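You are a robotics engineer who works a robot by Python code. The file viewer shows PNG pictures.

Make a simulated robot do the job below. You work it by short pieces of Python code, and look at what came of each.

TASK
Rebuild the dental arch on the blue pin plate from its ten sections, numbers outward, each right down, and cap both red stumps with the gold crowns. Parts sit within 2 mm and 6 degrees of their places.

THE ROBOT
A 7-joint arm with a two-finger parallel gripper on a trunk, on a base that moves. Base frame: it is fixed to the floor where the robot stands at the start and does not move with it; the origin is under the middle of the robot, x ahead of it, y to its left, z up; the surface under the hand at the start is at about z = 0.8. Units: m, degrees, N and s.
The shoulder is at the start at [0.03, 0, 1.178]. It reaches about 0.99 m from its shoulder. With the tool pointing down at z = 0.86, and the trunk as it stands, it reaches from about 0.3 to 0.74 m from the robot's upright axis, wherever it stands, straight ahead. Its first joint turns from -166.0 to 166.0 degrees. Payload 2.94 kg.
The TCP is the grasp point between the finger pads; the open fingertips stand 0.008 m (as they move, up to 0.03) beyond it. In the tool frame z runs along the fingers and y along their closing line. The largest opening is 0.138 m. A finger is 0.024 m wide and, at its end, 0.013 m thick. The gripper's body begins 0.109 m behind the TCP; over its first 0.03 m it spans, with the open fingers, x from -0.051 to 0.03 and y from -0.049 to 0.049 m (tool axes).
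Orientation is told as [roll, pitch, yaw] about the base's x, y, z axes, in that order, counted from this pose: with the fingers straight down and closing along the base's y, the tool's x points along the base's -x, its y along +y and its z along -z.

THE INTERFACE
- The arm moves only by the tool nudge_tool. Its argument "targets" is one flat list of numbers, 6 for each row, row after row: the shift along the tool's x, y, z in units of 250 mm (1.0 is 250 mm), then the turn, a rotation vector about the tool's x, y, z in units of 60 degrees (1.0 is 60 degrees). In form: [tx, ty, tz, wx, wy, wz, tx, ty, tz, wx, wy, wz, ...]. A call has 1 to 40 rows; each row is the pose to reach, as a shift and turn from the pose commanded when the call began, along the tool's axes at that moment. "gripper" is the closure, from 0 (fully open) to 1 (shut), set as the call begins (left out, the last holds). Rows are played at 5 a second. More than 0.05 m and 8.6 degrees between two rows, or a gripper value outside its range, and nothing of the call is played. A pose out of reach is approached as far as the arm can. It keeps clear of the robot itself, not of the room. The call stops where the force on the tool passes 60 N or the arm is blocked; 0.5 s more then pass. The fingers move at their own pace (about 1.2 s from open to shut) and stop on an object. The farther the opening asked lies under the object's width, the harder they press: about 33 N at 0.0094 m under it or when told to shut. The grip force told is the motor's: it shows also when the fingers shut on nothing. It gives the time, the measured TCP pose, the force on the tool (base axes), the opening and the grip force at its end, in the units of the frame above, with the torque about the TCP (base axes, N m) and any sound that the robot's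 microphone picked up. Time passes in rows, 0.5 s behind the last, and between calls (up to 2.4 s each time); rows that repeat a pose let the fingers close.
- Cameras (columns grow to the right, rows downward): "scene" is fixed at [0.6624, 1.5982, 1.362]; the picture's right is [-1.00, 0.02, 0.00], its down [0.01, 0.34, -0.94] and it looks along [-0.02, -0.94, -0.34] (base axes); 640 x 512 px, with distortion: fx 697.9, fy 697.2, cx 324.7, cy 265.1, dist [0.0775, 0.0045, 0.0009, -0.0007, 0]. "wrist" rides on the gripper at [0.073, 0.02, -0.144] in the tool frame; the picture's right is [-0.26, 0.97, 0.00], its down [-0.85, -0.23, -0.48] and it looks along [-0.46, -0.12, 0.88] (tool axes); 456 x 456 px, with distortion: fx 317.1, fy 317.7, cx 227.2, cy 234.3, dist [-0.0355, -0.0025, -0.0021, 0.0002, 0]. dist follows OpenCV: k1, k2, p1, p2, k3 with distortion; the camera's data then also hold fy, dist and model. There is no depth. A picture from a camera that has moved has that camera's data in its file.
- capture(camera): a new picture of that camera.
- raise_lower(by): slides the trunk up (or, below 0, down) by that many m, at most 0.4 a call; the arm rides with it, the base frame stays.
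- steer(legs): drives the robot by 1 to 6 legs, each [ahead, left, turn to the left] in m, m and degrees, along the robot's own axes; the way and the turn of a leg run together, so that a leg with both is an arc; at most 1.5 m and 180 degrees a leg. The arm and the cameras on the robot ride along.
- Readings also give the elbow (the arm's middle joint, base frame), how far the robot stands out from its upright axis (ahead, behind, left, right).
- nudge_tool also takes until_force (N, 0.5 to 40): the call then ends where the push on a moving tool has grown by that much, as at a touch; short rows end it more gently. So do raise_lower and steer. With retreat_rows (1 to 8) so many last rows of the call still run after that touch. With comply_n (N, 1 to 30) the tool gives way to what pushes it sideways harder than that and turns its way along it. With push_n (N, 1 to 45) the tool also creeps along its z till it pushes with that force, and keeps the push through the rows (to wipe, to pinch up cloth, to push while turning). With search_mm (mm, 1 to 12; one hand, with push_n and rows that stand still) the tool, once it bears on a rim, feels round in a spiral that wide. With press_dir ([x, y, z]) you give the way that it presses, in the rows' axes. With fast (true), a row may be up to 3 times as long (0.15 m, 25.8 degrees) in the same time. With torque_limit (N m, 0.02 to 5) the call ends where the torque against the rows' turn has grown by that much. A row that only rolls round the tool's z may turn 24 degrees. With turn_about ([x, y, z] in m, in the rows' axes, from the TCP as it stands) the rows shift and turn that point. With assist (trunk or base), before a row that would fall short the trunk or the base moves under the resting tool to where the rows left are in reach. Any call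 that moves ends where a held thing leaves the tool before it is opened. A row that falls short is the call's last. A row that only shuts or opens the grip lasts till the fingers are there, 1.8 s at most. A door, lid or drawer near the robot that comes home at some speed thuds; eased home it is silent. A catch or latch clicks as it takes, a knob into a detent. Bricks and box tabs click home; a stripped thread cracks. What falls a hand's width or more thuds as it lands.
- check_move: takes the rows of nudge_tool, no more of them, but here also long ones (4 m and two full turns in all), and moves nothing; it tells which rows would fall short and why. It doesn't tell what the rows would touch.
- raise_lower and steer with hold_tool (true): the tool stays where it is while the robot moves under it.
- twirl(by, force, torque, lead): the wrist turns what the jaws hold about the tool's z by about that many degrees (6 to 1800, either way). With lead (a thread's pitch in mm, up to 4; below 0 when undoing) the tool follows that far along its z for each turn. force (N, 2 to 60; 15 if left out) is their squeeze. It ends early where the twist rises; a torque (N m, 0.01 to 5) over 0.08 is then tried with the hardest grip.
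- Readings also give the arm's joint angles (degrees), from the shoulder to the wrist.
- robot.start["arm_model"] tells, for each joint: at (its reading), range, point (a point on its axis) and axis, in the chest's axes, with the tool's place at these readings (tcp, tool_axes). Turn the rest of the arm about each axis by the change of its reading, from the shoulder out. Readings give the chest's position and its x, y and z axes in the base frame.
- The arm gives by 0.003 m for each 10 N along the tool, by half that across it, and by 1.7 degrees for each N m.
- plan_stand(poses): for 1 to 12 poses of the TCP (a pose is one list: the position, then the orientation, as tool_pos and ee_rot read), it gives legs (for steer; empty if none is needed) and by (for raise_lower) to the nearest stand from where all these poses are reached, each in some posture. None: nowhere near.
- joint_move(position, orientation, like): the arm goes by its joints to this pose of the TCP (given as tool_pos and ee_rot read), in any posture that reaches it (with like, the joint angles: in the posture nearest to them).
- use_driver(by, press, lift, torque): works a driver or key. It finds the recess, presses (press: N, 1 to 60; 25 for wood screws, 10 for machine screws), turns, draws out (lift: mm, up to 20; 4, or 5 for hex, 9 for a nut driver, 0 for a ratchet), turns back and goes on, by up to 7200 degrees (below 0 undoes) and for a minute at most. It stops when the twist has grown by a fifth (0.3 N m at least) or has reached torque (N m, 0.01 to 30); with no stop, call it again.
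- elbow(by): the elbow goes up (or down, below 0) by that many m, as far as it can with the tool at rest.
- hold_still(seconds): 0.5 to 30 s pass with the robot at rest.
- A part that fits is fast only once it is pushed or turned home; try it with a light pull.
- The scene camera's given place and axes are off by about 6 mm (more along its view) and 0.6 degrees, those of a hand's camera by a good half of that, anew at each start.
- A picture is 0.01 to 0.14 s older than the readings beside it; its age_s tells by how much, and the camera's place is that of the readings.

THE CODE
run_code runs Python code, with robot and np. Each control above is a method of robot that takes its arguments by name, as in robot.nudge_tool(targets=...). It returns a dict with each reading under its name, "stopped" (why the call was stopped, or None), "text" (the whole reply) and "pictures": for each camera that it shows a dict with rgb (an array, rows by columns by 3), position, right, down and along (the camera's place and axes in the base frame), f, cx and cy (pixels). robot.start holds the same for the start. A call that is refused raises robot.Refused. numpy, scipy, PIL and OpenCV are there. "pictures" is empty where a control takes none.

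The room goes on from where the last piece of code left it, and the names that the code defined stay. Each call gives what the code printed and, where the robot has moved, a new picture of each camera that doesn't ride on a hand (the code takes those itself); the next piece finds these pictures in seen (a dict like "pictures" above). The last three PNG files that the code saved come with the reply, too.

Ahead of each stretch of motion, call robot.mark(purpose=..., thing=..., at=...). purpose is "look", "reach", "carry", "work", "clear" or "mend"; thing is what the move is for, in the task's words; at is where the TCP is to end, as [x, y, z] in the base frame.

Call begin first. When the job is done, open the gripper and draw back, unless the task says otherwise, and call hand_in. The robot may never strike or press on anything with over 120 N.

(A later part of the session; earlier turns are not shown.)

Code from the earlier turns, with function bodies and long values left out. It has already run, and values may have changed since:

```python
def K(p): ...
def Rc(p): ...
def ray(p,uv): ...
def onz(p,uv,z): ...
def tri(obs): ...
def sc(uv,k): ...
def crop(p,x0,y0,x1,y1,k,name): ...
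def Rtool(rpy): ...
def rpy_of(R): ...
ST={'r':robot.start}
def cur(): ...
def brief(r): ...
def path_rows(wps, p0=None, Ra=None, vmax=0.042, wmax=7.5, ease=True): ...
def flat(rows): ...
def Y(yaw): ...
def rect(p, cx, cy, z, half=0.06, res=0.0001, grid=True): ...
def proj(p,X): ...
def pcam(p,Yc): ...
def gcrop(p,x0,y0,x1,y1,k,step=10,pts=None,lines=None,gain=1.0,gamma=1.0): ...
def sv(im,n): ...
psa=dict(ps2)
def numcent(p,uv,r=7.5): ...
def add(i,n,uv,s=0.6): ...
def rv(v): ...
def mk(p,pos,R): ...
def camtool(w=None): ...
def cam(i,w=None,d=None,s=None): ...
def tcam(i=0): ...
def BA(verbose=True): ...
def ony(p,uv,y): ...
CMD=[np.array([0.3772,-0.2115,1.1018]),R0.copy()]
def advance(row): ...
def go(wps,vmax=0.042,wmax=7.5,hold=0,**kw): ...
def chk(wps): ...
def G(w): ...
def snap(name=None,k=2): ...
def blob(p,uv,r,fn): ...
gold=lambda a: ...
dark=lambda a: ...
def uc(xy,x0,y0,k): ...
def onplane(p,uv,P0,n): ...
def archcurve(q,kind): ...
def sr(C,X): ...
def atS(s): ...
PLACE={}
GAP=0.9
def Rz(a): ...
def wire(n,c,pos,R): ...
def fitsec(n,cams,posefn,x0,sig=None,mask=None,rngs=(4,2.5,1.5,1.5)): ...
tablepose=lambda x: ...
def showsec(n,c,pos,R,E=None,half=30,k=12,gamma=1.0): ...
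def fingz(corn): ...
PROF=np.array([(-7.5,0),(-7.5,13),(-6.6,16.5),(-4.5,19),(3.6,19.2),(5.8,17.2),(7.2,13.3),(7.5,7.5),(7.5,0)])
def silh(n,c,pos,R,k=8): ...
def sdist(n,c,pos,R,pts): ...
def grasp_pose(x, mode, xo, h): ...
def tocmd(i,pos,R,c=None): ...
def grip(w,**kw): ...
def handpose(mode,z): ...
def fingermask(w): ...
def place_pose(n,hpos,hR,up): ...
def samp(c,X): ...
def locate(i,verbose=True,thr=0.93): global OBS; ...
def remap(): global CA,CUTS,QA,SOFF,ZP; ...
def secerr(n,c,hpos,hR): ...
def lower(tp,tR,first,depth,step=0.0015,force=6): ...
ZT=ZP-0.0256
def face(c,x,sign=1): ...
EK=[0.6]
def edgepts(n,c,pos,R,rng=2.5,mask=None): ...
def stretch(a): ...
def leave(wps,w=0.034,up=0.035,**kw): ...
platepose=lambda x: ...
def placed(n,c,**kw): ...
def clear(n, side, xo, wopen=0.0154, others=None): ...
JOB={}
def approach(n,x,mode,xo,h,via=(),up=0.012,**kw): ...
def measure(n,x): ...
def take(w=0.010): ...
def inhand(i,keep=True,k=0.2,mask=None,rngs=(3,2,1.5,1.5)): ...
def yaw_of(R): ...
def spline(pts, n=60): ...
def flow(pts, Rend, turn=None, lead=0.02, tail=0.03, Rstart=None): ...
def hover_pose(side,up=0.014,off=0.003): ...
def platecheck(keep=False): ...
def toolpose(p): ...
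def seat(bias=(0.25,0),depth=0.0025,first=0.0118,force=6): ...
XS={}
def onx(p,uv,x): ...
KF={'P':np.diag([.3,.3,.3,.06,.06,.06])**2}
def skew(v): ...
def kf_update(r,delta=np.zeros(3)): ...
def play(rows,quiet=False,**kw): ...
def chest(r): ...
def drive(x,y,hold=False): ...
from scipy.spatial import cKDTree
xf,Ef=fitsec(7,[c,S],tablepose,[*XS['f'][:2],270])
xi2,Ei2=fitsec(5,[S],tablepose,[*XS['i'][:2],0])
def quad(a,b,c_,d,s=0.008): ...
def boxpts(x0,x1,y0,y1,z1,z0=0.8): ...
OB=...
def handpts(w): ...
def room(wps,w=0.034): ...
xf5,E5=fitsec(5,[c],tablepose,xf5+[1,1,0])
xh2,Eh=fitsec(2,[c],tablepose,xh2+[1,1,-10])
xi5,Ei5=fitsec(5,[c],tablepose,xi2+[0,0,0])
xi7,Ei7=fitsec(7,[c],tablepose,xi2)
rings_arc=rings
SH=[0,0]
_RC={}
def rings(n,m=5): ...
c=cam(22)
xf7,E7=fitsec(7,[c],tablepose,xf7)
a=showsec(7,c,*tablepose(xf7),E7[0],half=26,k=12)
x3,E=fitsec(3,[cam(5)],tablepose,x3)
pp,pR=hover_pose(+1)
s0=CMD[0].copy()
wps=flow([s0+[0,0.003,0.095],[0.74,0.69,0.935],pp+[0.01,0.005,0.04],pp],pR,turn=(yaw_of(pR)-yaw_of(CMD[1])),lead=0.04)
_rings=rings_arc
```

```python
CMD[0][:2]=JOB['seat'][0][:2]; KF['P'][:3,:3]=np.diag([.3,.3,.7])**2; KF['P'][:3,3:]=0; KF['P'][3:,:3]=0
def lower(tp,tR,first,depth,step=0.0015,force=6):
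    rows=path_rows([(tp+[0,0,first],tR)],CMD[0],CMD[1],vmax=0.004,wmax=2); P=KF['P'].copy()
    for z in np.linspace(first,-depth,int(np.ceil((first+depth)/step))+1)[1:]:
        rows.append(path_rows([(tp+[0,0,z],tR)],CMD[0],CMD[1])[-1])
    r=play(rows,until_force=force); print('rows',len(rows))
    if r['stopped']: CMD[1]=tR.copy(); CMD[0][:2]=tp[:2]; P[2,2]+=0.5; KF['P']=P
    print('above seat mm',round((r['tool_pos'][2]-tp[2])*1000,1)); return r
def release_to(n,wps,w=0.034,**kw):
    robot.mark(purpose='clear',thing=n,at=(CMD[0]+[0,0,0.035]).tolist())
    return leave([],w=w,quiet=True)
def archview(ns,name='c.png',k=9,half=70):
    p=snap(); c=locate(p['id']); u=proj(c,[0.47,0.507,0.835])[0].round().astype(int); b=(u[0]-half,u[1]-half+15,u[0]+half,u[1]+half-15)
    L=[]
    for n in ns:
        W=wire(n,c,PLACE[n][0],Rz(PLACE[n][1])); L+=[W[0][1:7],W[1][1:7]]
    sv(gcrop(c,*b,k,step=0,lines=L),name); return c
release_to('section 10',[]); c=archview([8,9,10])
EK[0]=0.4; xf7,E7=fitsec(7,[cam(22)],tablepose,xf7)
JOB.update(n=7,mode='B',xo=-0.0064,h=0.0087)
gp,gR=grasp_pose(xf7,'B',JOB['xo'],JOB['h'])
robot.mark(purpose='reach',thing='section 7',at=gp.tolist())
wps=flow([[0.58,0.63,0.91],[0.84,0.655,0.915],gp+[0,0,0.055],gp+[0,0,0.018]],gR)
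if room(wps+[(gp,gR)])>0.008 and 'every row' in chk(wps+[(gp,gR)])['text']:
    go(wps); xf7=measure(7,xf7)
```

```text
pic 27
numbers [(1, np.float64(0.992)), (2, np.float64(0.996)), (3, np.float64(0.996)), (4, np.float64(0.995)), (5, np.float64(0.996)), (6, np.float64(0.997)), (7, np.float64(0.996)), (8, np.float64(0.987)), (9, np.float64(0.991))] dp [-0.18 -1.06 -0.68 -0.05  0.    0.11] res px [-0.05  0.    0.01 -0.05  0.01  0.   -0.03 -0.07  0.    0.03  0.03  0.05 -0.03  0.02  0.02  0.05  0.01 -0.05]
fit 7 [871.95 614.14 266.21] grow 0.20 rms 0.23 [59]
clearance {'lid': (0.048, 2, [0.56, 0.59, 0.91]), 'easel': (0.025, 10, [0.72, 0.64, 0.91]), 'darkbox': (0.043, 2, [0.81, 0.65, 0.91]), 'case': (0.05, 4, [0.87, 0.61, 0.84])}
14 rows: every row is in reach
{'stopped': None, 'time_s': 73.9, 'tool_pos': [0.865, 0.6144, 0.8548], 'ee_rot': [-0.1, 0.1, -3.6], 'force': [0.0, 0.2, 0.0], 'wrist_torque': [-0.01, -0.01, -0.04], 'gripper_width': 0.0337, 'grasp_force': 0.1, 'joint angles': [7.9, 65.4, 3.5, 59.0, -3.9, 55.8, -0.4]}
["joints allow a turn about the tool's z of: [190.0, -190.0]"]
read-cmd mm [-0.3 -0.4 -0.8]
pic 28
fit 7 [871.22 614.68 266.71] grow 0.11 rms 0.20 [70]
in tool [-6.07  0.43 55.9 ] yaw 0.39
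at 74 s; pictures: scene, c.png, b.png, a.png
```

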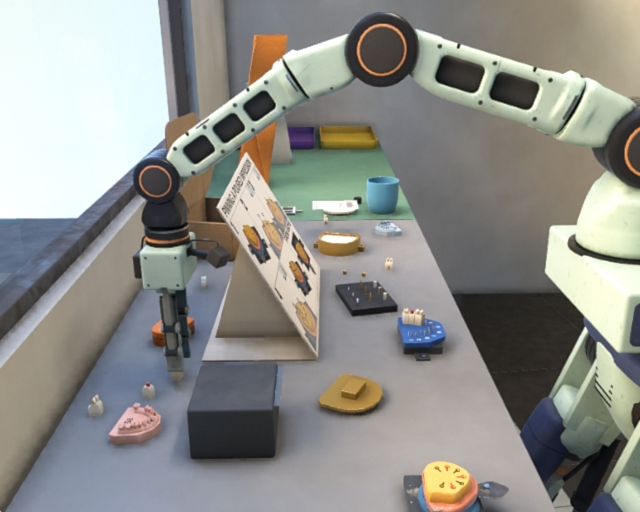

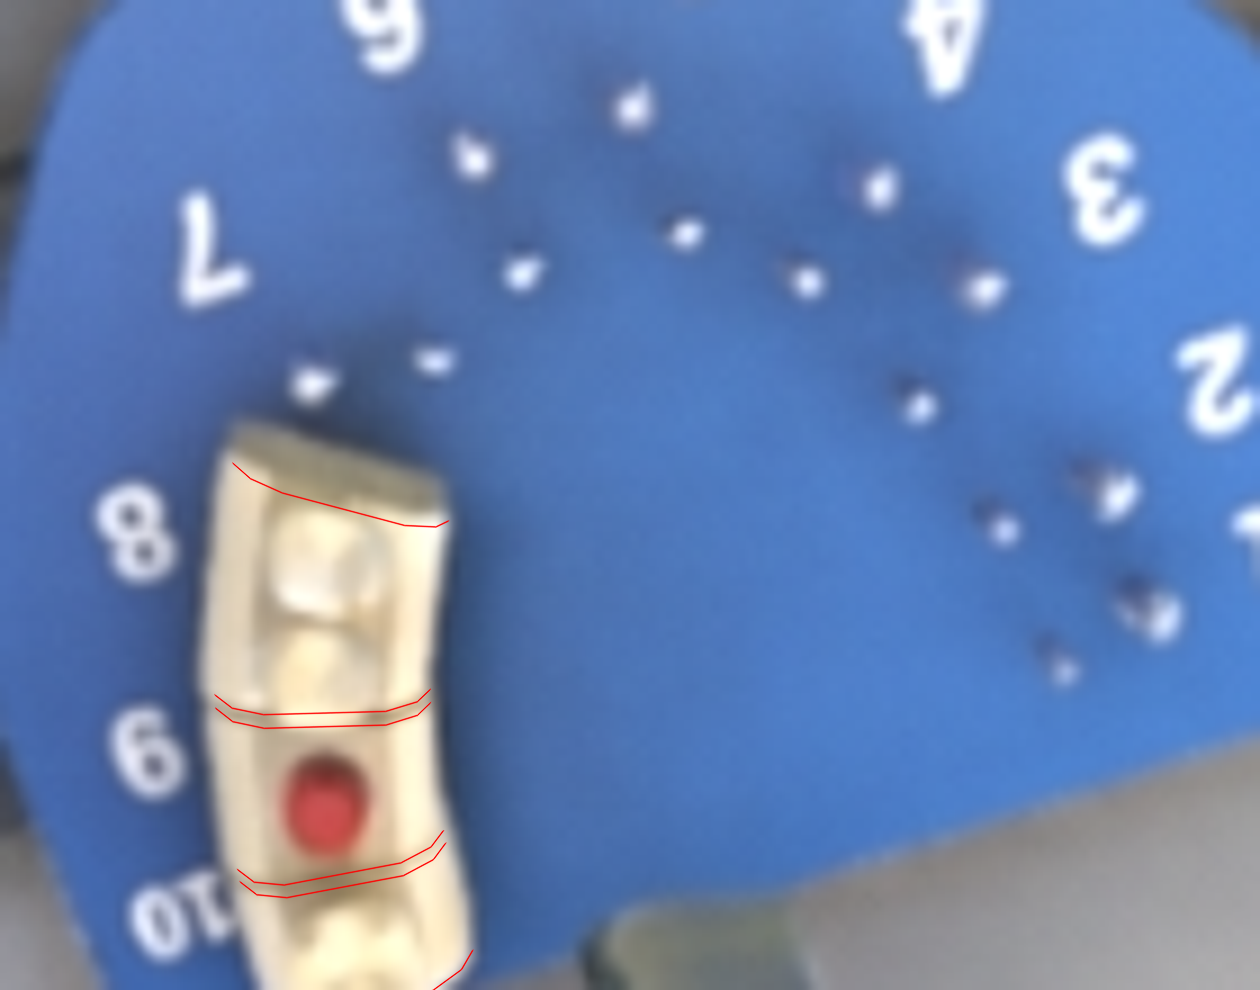

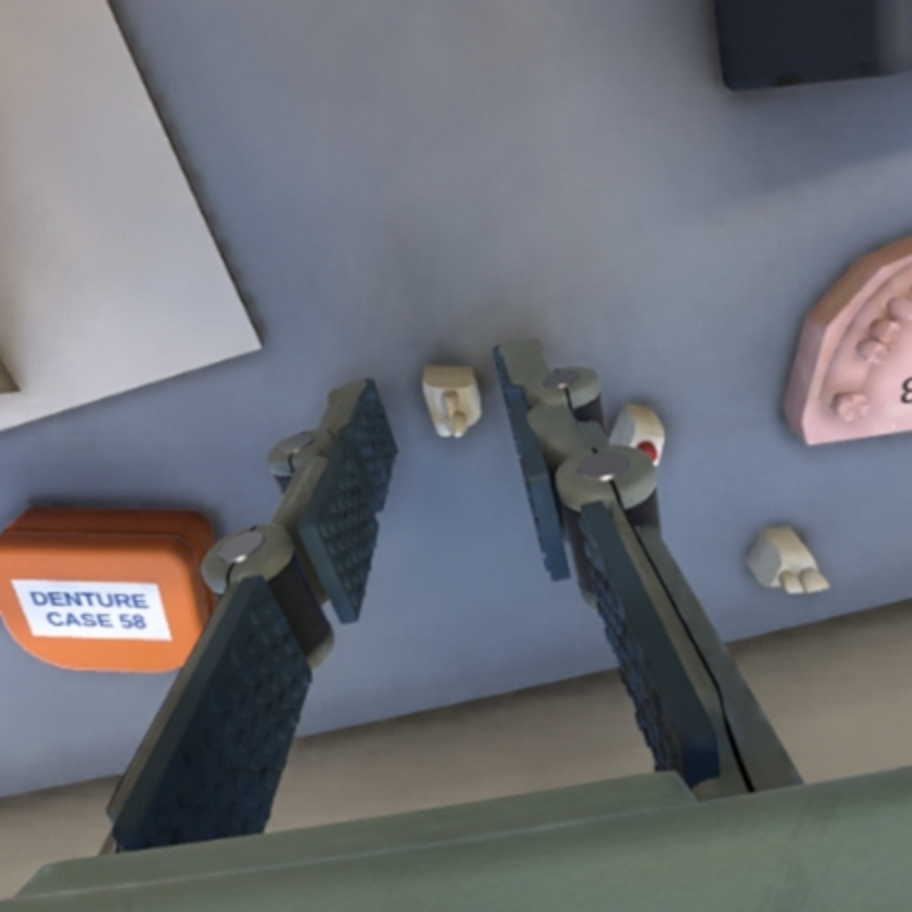

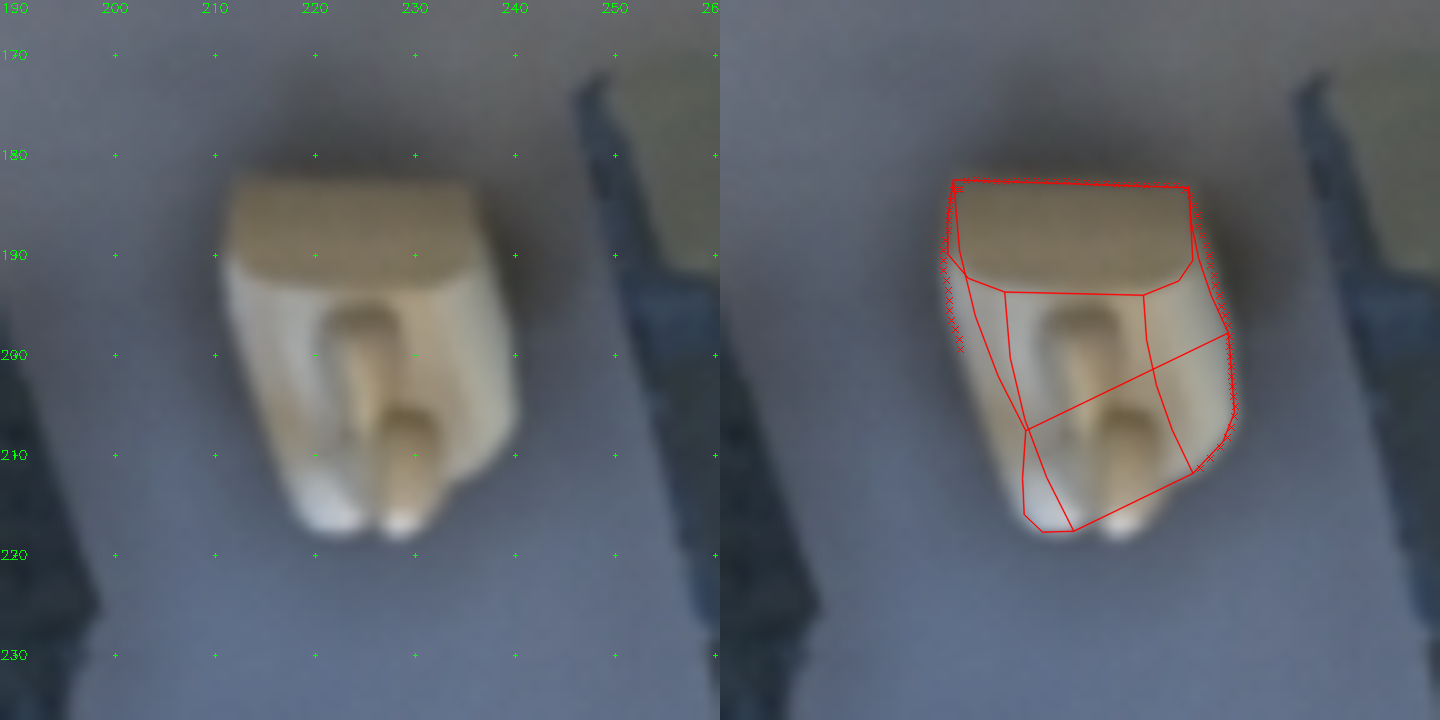

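```python
take(w=0.0102)
import shutil; shutil.copy('a.png','c.png')
def carry(side,via,turn=None,lead=0.04,up=0.014,off=0.003):
    pp,pR=hover_pose(side,up,off)
    robot.mark(purpose='carry',thing=f"section {JOB['n']}",at=hover_pose(side,0,0)[0].tolist())
    wps=flow(list(via)+[pp+[0,0,0.042],pp],pR,turn=turn,lead=lead)
    if room(wps,0.015)>0.008 and 'every row' in chk(wps)['text']:
        go(wps,wmax=8.2); return platecheck()
if 0.0145<ST['r']['gripper_width']<0.0165 and abs(JOB['xh'][0]+6.4)<1:
    carry(-1,[CMD[0]+[0,0.003,0.05],[0.83,0.655,0.91],[0.60,0.625,0.92]])
```

```text
pic 29
{'stopped': None, 'time_s': 75.8, 'tool_pos': [0.8657, 0.615, 0.8392], 'ee_rot': [-0.1, 0.0, -3.6], 'force': [0.7, -0.2, -0.1], 'wrist_torque': [0.01, 0.02, 0.0], 'gripper_width': 0.0151, 'grasp_force': 16.4, 'joint angles': [7.8, 66.8, 3.4, 58.9, -4.0, 54.4, -0.3]}
['mean force: [-0.47, 0.4, -0.11]', "joints allow a turn about the tool's z of: [200.0, -190.0]"]
read-cmd mm [ 0.4  0.  -0.3]
pic 30
z in hand 0.039868960183828794
fit 7 [-6.15 -0.18  2.65] grow -0.03 rms 0.12 [37]
clearance {'easel': (0.016, 10, [0.73, 0.64, 0.91]), 'darkbox': (0.051, 2, [0.81, 0.65, 0.91]), 'lid': (0.057, 0, [0.67, 0.63, 0.92])}
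15 rows: every row is in reach
{'stopped': None, 'time_s': 79.3, 'tool_pos': [0.4507, 0.5, 0.8773], 'ee_rot': [0.1, 0.0, -49.2], 'force': [0.0, -0.8, 0.6], 'wrist_torque': [-0.02, 0.02, -0.01], 'gripper_width': 0.0151, 'grasp_force': 15.7, 'joint angles': [34.2, 26.2, -4.7, 142.3, 10.5, 11.6, 0.7]}
["joints allow a turn about the tool's z of: [230.0, -250.0]"]
read-cmd mm [ 0.2 -0.5 -0.9]
pic 31
numbers [(1, np.float64(0.993)), (2, np.float64(0.992)), (3, np.float64(0.995)), (4, np.float64(0.996)), (5, np.float64(0.995)), (6, np.float64(0.991))] dp [ 0.38 -0.7  -0.58 -0.04  0.01  0.02] res px [-0.08  0.06 -0.03 -0.06  0.02  0.    0.   -0.04  0.05 -0.02  0.05  0.06]
fit 7 [-5.98 -0.15  2.1 ] grow -0.08 rms 0.27 [35]
held [-6.1485 -0.1833  2.6507]
section off (out,along,up) mm [ 0.27 -2.02 12.48] deg [0.06 0.   0.  ]
at 79 s; pictures: scene, c.png, b.png, a.png
```

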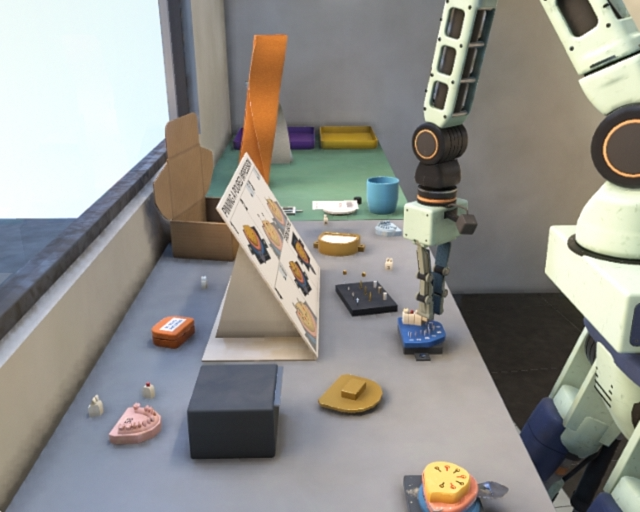

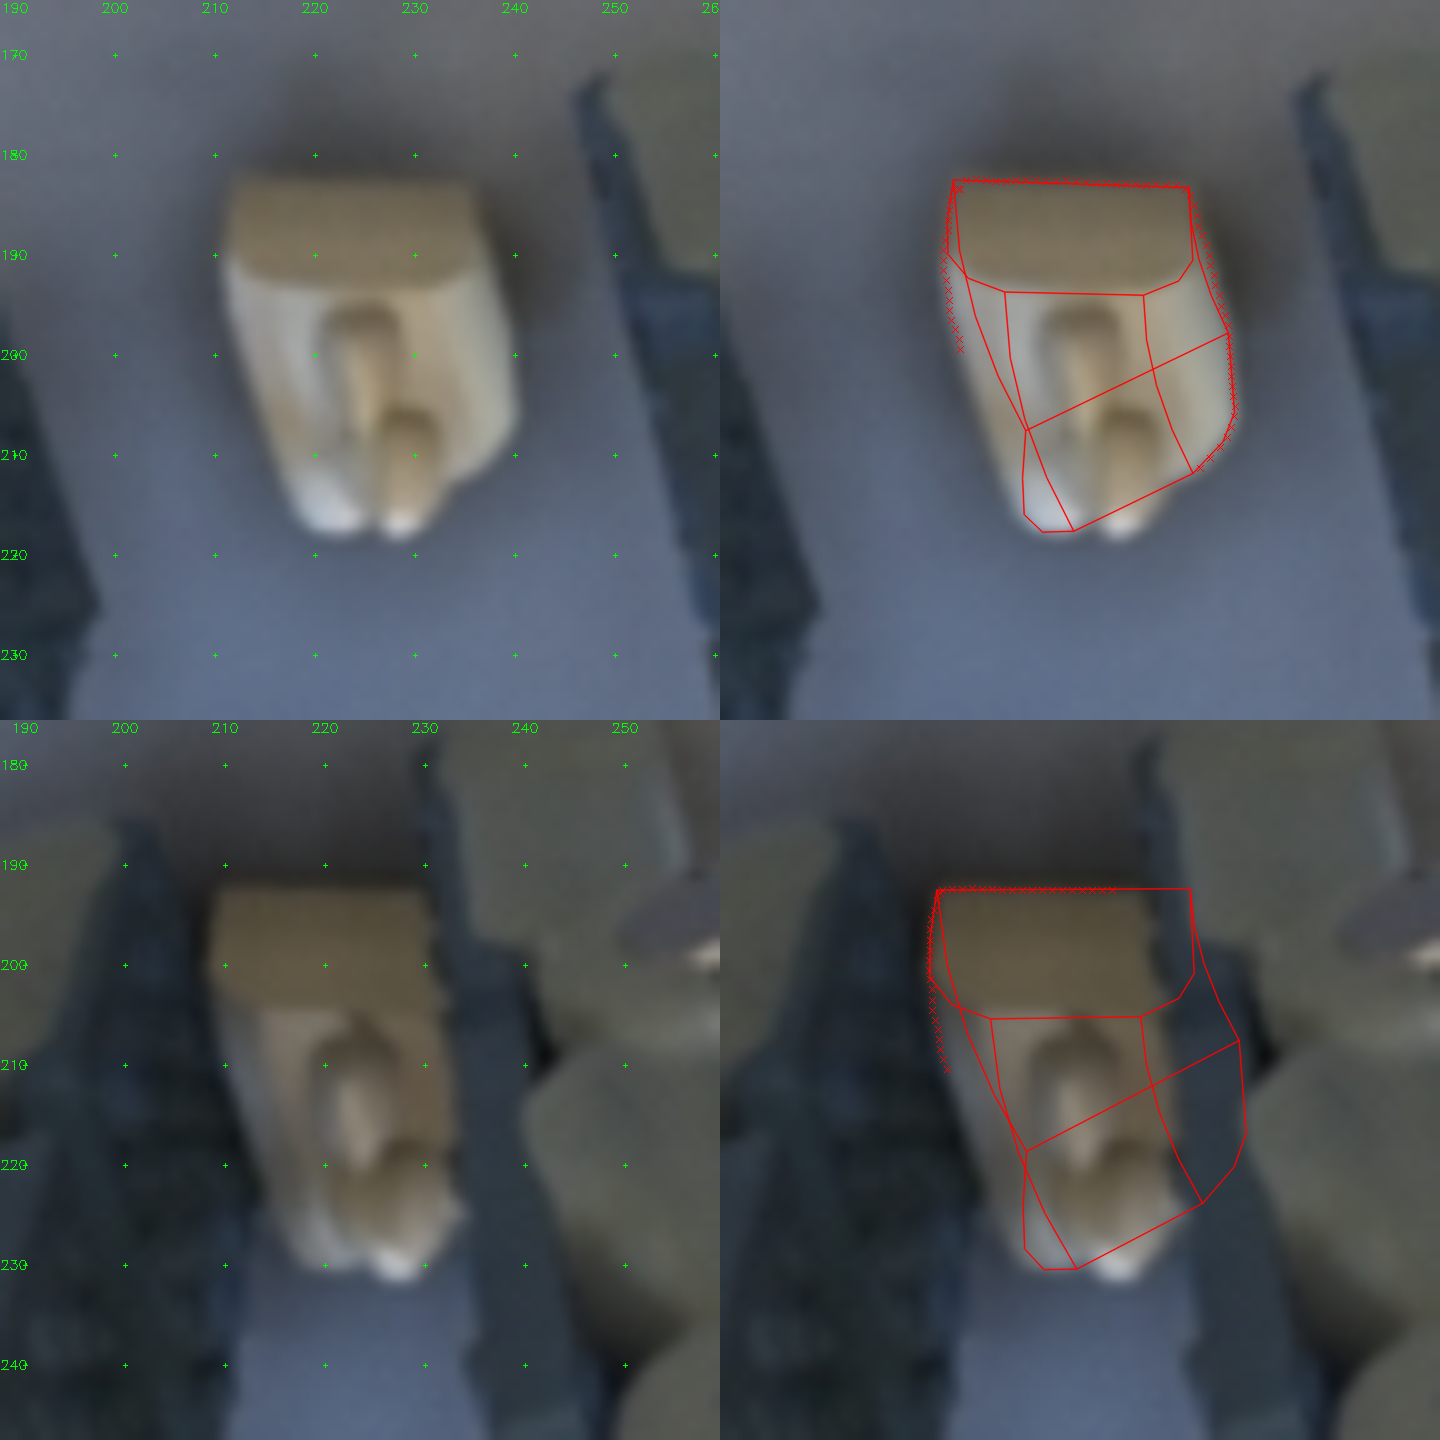

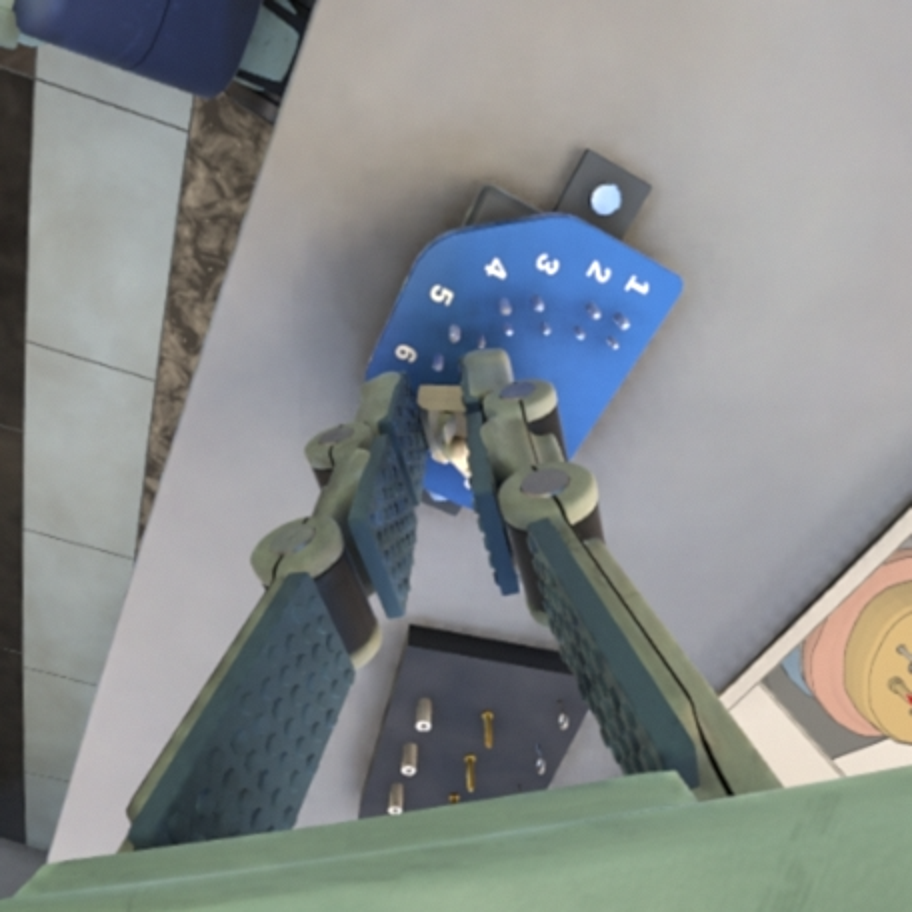

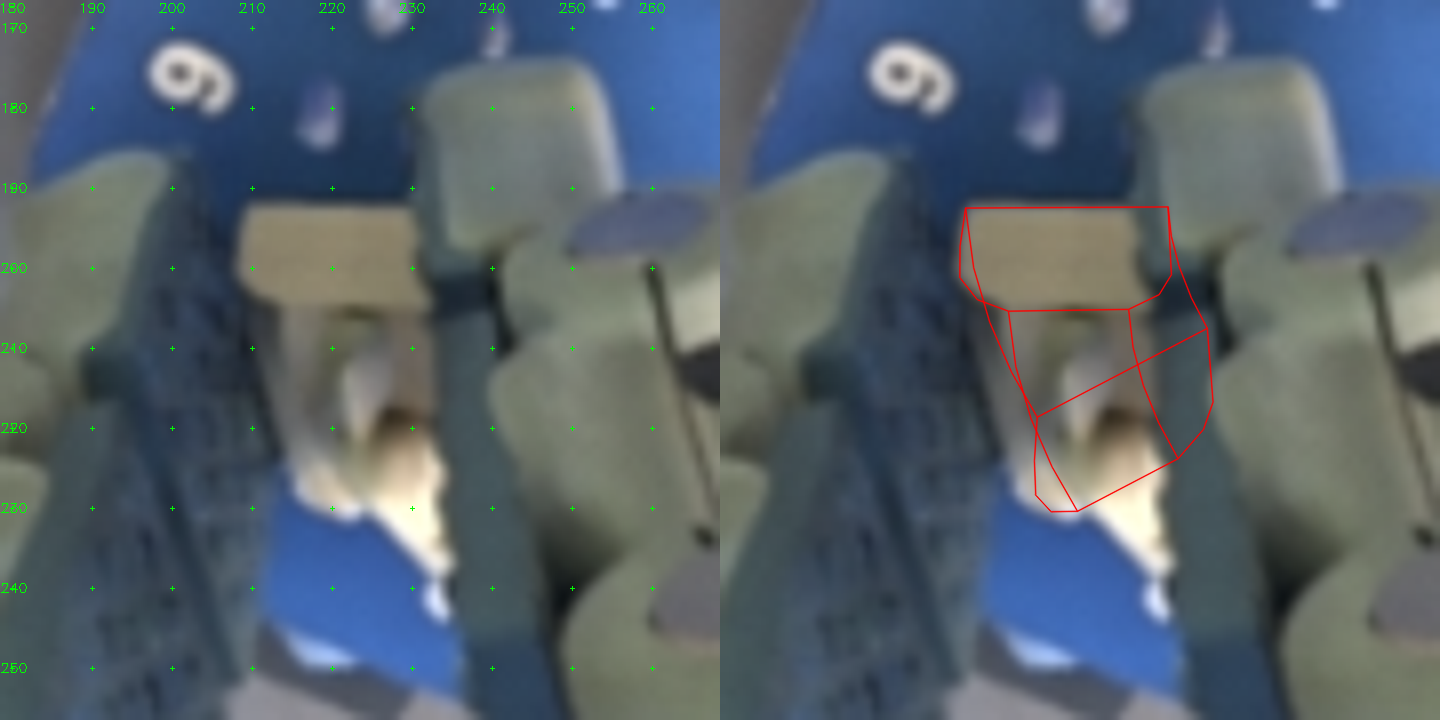

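```python
JOB['xh']=np.array([-6.07,-0.2,2.0])
seat(bias=(0.15,0),first=0.0115,depth=0.002)
```

```text
[0.452  0.499  0.8657] [  0.0335   0.0494 -48.4394]
{'stopped': "stopped in row 12: the force on the tool changed by as much as was asked; the commanded pose now lies on the row's line, as far along as the tool got", 'time_s': 82.3, 'tool_pos': [0.4523, 0.4987, 0.8652], 'ee_rot': [0.1, -0.1, -48.7], 'force': [0.4, 0.2, 0.3], 'wrist_torque': [0.05, -0.01, 0.03], 'gripper_width': 0.0151, 'grasp_force': 16.0, 'joint angles': [35.4, 28.7, -3.4, 141.8, 10.8, 9.6, -0.2]}
["joints allow a turn about the tool's z of: [230.0, -250.0]", "stopped in row 12: the force on the tool changed by as much as was asked; the commanded pose now lies on the row's line, as far along as the tool got"]
read-cmd mm [0. 0. 0.]
rows 12
above seat mm -0.5
pic 32
numbers [(1, np.float64(0.991)), (2, np.float64(0.988)), (3, np.float64(0.99)), (4, np.float64(0.992)), (5, np.float64(0.991)), (6, np.float64(0.976))] dp [ 0.06 -0.43  0.23 -0.01 -0.01 -0.07] res px [-0.    0.11 -0.04  0.02  0.04 -0.03 -0.02 -0.11  0.01 -0.08  0.01  0.11]
fit 7 [-6.02 -0.12  2.46] grow -0.09 rms 0.32 [35]
held [-6.07 -0.2   2.  ]
section off (out,along,up) mm [ 0.14 -0.41  0.47] deg [ 0.03  0.04 -0.1 ]
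at 82 s; pictures: scene, b.png, a.png
```

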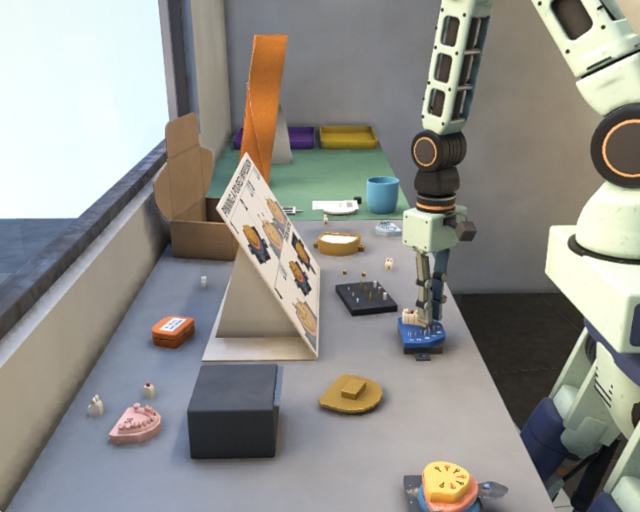

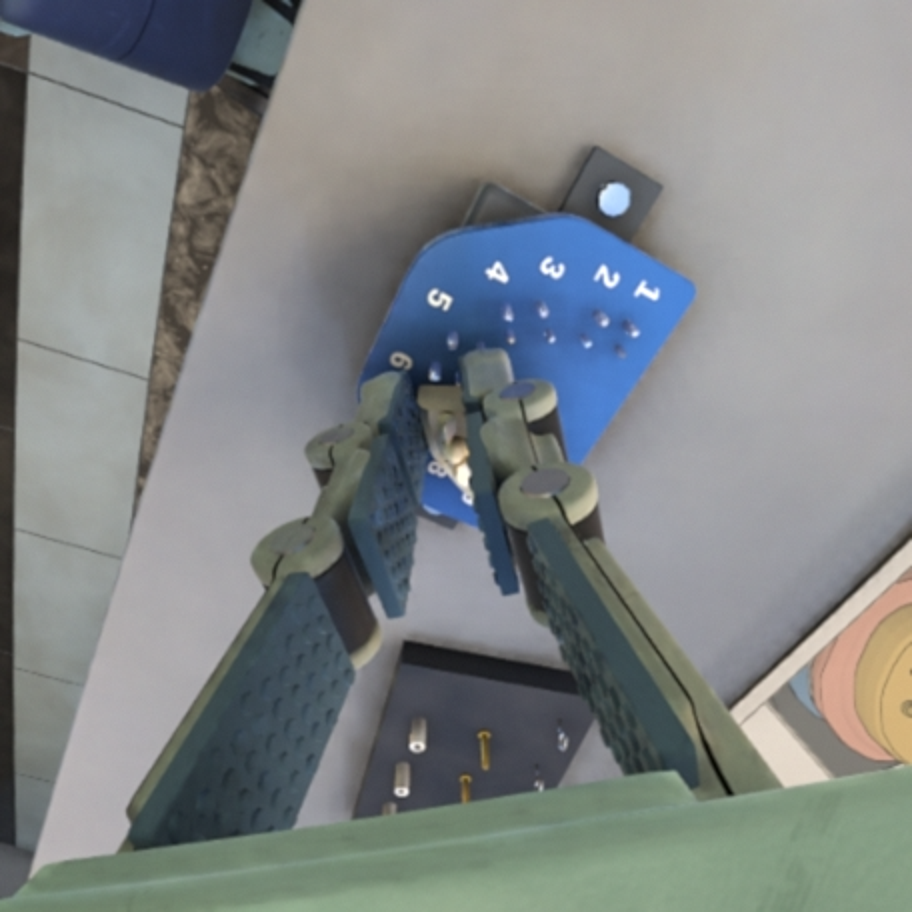

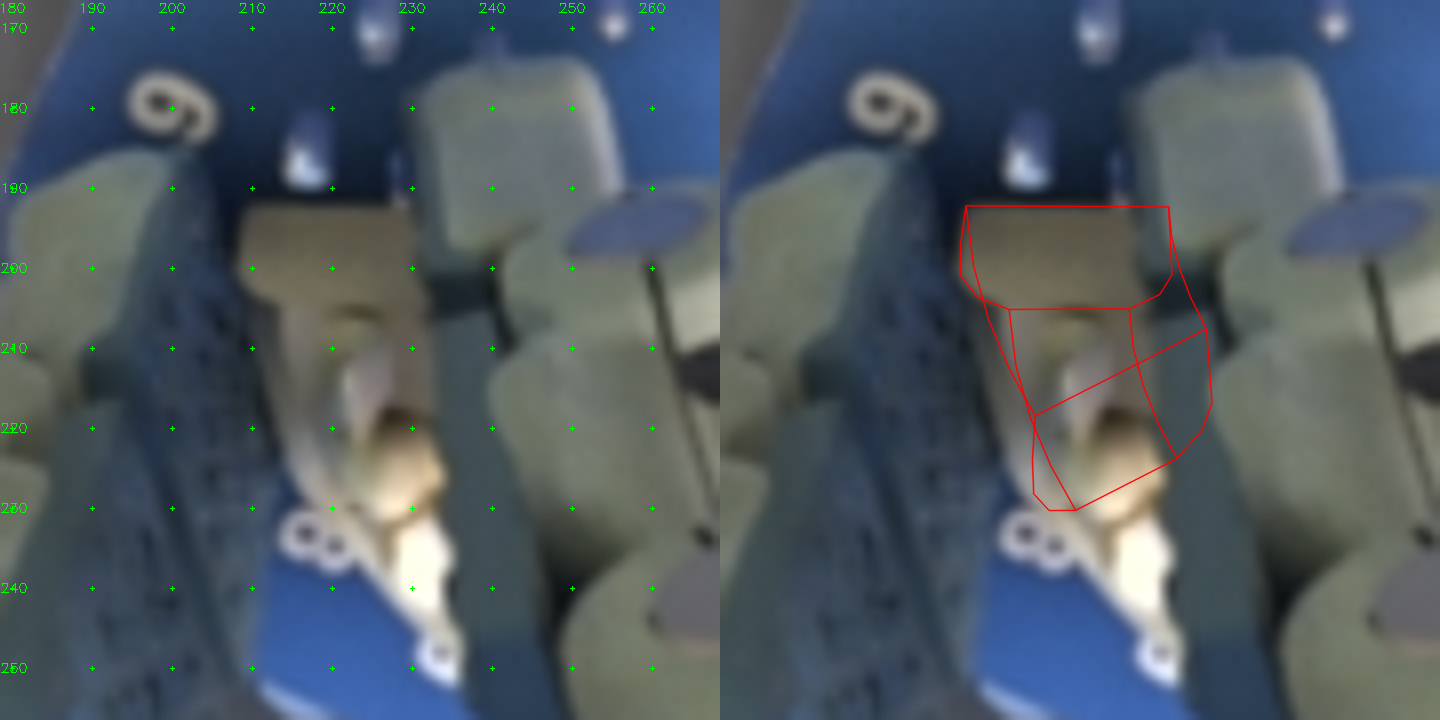

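```python
S=cam('s'); S['rgb']=psa['rgb']; c=cam(0); EK[0]=0.75
LAB=onz(c,sc([(593,478),(709,455),(717,587),(614,608)],2),0.874); print(LAB)
ims=[]
for nm,x0 in [('a',[611,-196,105]),('j',[848,-205,100]),('j',[848,-205,280])]:
    row=[]
    for n in (6,4):
        x,E=fitsec(n,[c],tablepose,x0,rngs=(2.5,2,1.5)); row.append(showsec(n,c,*tablepose(x),E[0],half=13,k=14)); XS[nm,n,x0[2]]=x
    ims.append(np.hstack(row))
sv(np.vstack(ims),'a.png')
print('card box',onz(c,sc([(650,657),(870,650),(632,750)],2),ZT),onz(c,sc([(677,737),(830,728)],2),0.885))
sv(gcrop(seen['scene'],385,180,495,345,7),'b.png')
```

```text
[[ 0.5327 -0.1557  0.874 ]
 [ 0.535  -0.0801  0.874 ]
 [ 0.647  -0.0815  0.874 ]
 [ 0.6471 -0.1574  0.874 ]]
fit 6 [ 612.66 -196.53  110.65] grow -0.33 rms 0.26 [24]
fit 4 [ 612.69 -196.58  117.63] grow -0.27 rms 0.34 [22]
fit 6 [ 851.48 -205.67  114.07] grow -0.32 rms 0.37 [24]
fit 4 [ 851.14 -205.41   99.81] grow -0.29 rms 0.38 [24]
fit 6 [ 852.32 -205.18  281.59] grow -0.16 rms 0.40 [24]
fit 4 [ 851.86 -205.25  271.79] grow -0.11 rms 0.42 [24]
card box [[ 0.7852 -0.1257  0.7992]
 [ 0.8333  0.0798  0.7992]
 [ 0.9155 -0.1583  0.7992]] [[ 0.7908 -0.1261  0.885 ]
 [ 0.8154 -0.0003  0.885 ]]
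at 82 s; pictures: a.png, b.png
```

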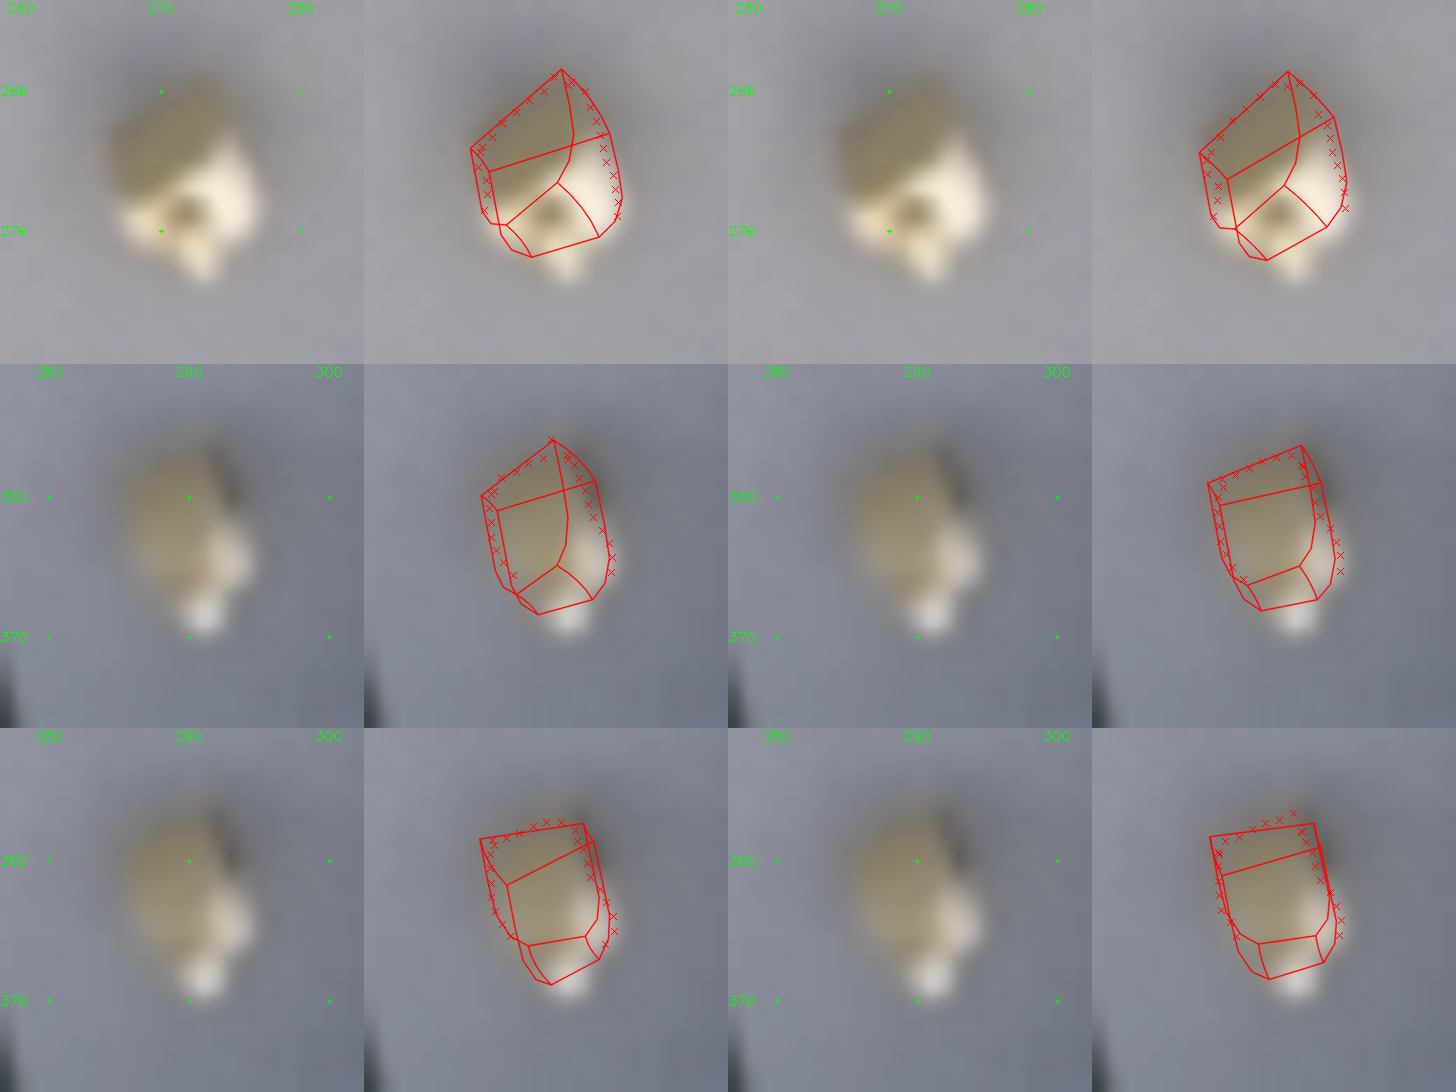

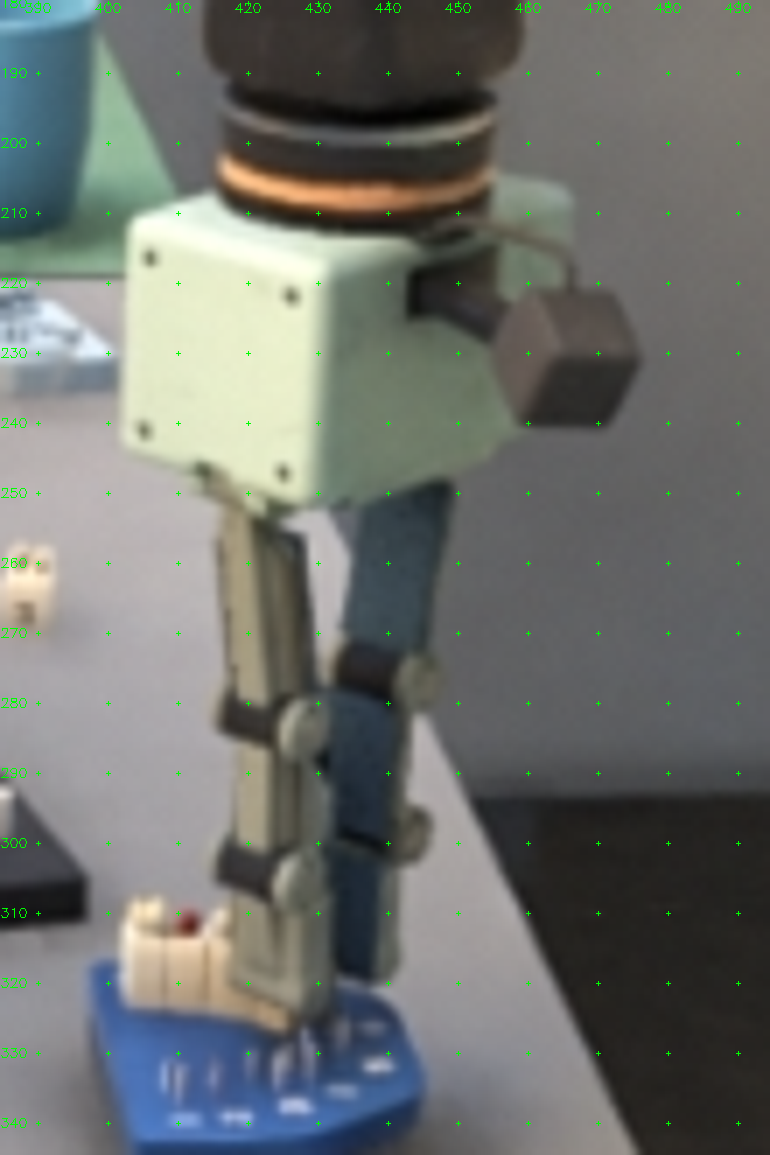

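```python
OB['label']=quad(*LAB); OB['card']=np.vstack([quad((0.785,-0.126,z),(0.833,0.08,z),(0.975,0.046,z),(0.927,-0.161,z)) for z in np.arange(0.8,0.895,0.01)]+[quad((0.927,-0.161,0.89),(0.975,0.046,0.89),(1.0,0.04,1.1),(0.95,-0.166,1.1))])
OB['cup']=boxpts(0.37,0.49,-0.37,-0.245,0.91); OB['flask']=boxpts(0.53,0.66,-0.035,0.065,0.845)
TREE={k:cKDTree(v) for k,v in OB.items()}
robot.mark(purpose='clear',thing='section 7',at=[0.455,0.499,0.92])
leave([(CMD[0]+[0.004,0,0.055],CMD[1].copy())],w=0.027,quiet=True); c=archview([7,8,9,10])
xa=XS['a',6,105]; JOB.update(n=6,mode='A',xo=0.0096,h=0.0095)
gp,gR=grasp_pose(xa,'A',JOB['xo'],JOB['h'])
robot.mark(purpose='reach',thing='section 6',at=gp.tolist())
drive(0.16,0.18)
p=snap('b.png')
```

```text
pic 33
numbers [(1, np.float64(0.994)), (2, np.float64(0.991)), (3, np.float64(0.994)), (4, np.float64(0.996)), (5, np.float64(0.993)), (6, np.float64(0.99))] dp [ 0.65 -0.85 -0.75 -0.06  0.    0.16] res px [-0.11 -0.03 -0.02 -0.07 -0.01 -0.01 -0.03 -0.    0.06  0.05  0.14  0.08]
before update [-1.  -1.2 -1.4]
{'stopped': None, 'time_s': 88.8, 'tool_pos': [0.4325, -0.0041, 0.9201], 'ee_rot': [0.2, -0.1, -48.0], 'force': [0.0, -0.2, -0.1], 'wrist_torque': [0.03, 0.02, 0.0], 'gripper_width': 0.0274, 'grasp_force': 0.1, 'joint angles': [30.8, 18.4, -8.1, 141.5, 7.8, 20.3, 2.6]}
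{'robot x, y, heading': [0.1699, 0.1845, 0.4], 'chest position': [0.1678, 0.1787, 1.1778], 'chest axes': [[1.0, 0.0071, 0.0001], [-0.0071, 1.0, 0.0006], [-0.0001, -0.0006, 1.0]], 'elbow': [0.3217, 0.1023, 1.5094]}
pic 34
at 89 s; pictures: scene, c.png, b.png
```

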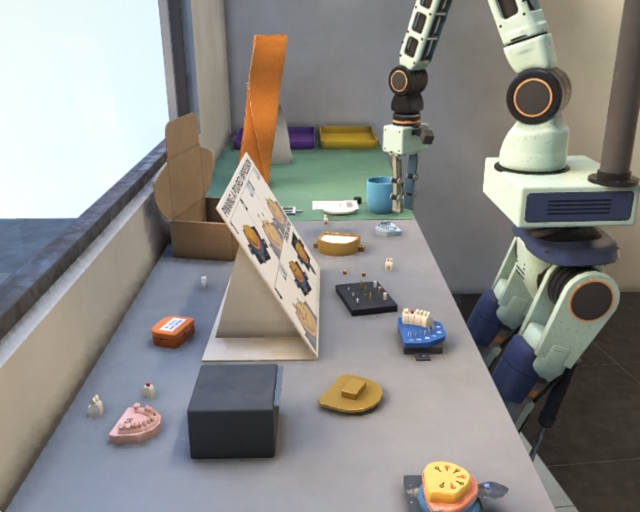

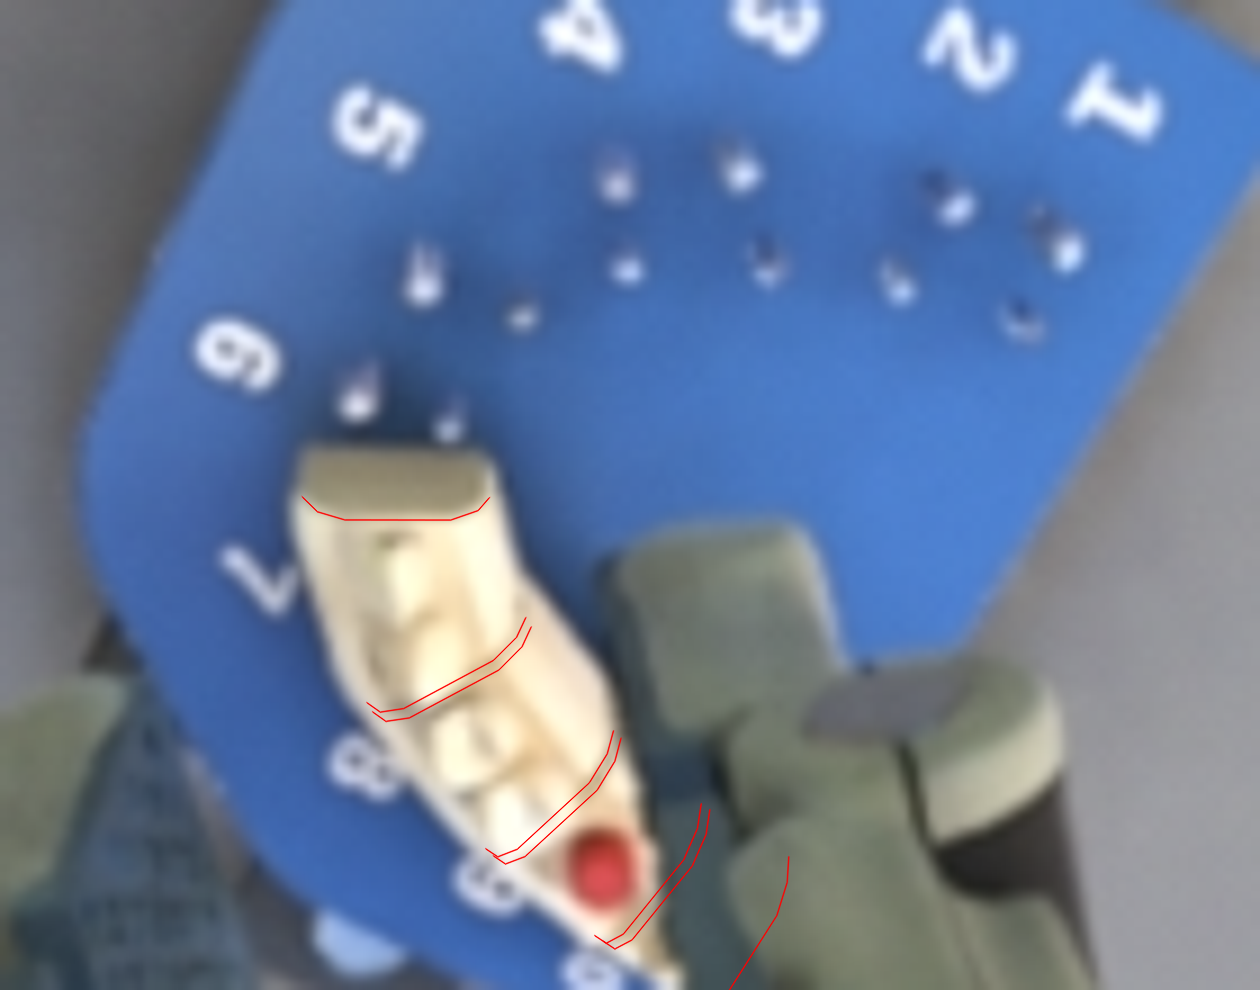

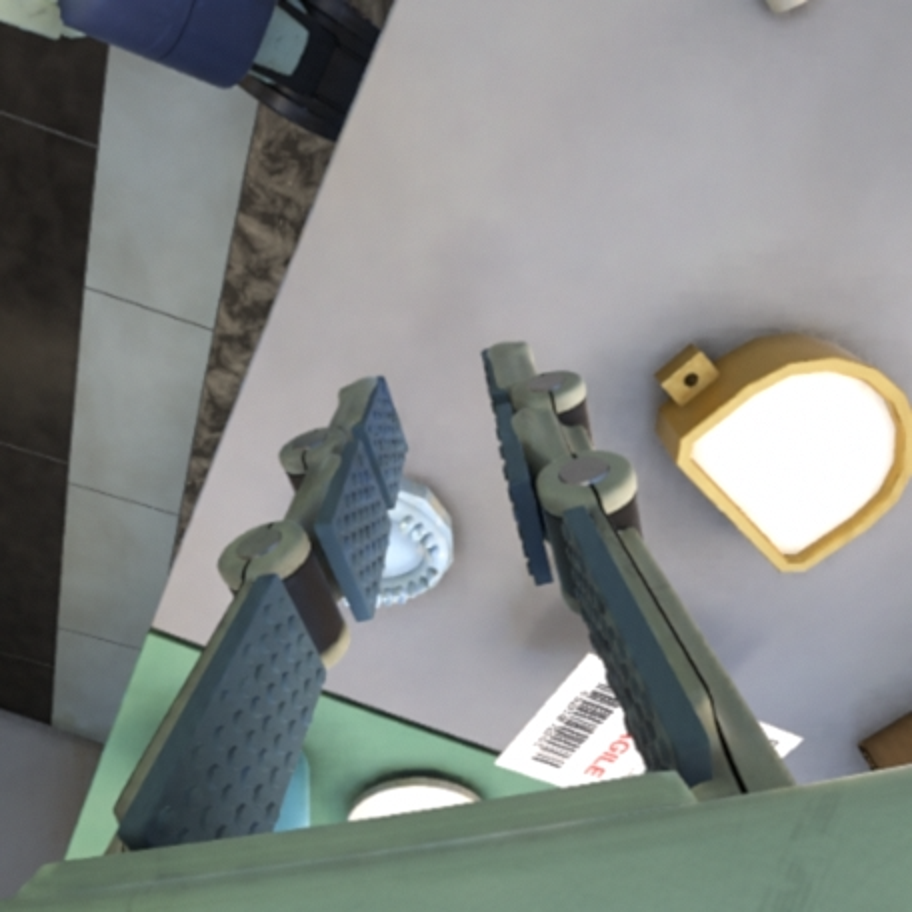

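```python
wps=flow([[0.605,-0.19,0.935],gp+[0,-0.003,0.07],gp+[0,-0.001,0.028]],gR,lead=0)
room(wps+[(gp,gR)],0.027); chk(wps)
go(wps); xa=measure(6,xa)
c=cam(JOB['pic']); x4,E=fitsec(4,[c],tablepose,xa); sv(np.vstack([JOB['im'],showsec(4,c,*tablepose(x4),E[0],half=36,k=10)]),'a.png')
```

```text
clearance {'label': (-0.003, 5, [0.62, -0.19, 0.87]), 'flask': (0.055, 2, [0.49, -0.07, 0.93])}
12 rows: every row is in reach
{'stopped': None, 'time_s': 91.7, 'tool_pos': [0.6214, -0.1926, 0.8669], 'ee_rot': [0.2, -0.2, 20.9], 'force': [-0.3, 0.7, -0.2], 'wrist_torque': [-0.01, 0.03, 0.02], 'gripper_width': 0.0274, 'grasp_force': 0.1, 'joint angles': [47.0, 52.1, 7.7, 85.7, -8.6, 43.0, -56.5]}
["joints allow a turn about the tool's z of: [270.0, -150.0]"]
read-cmd mm [-0.3  0.7 -0.5]
pic 35
fit 6 [ 613.76 -195.23   98.88] grow 0.07 rms 0.29 [63]
in tool [ 8.2   0.81 67.83] yaw -11.97
fit 4 [ 613.35 -195.4   102.83] grow -0.10 rms 0.34 [59]
at 92 s; pictures: scene, b.png, a.png
```

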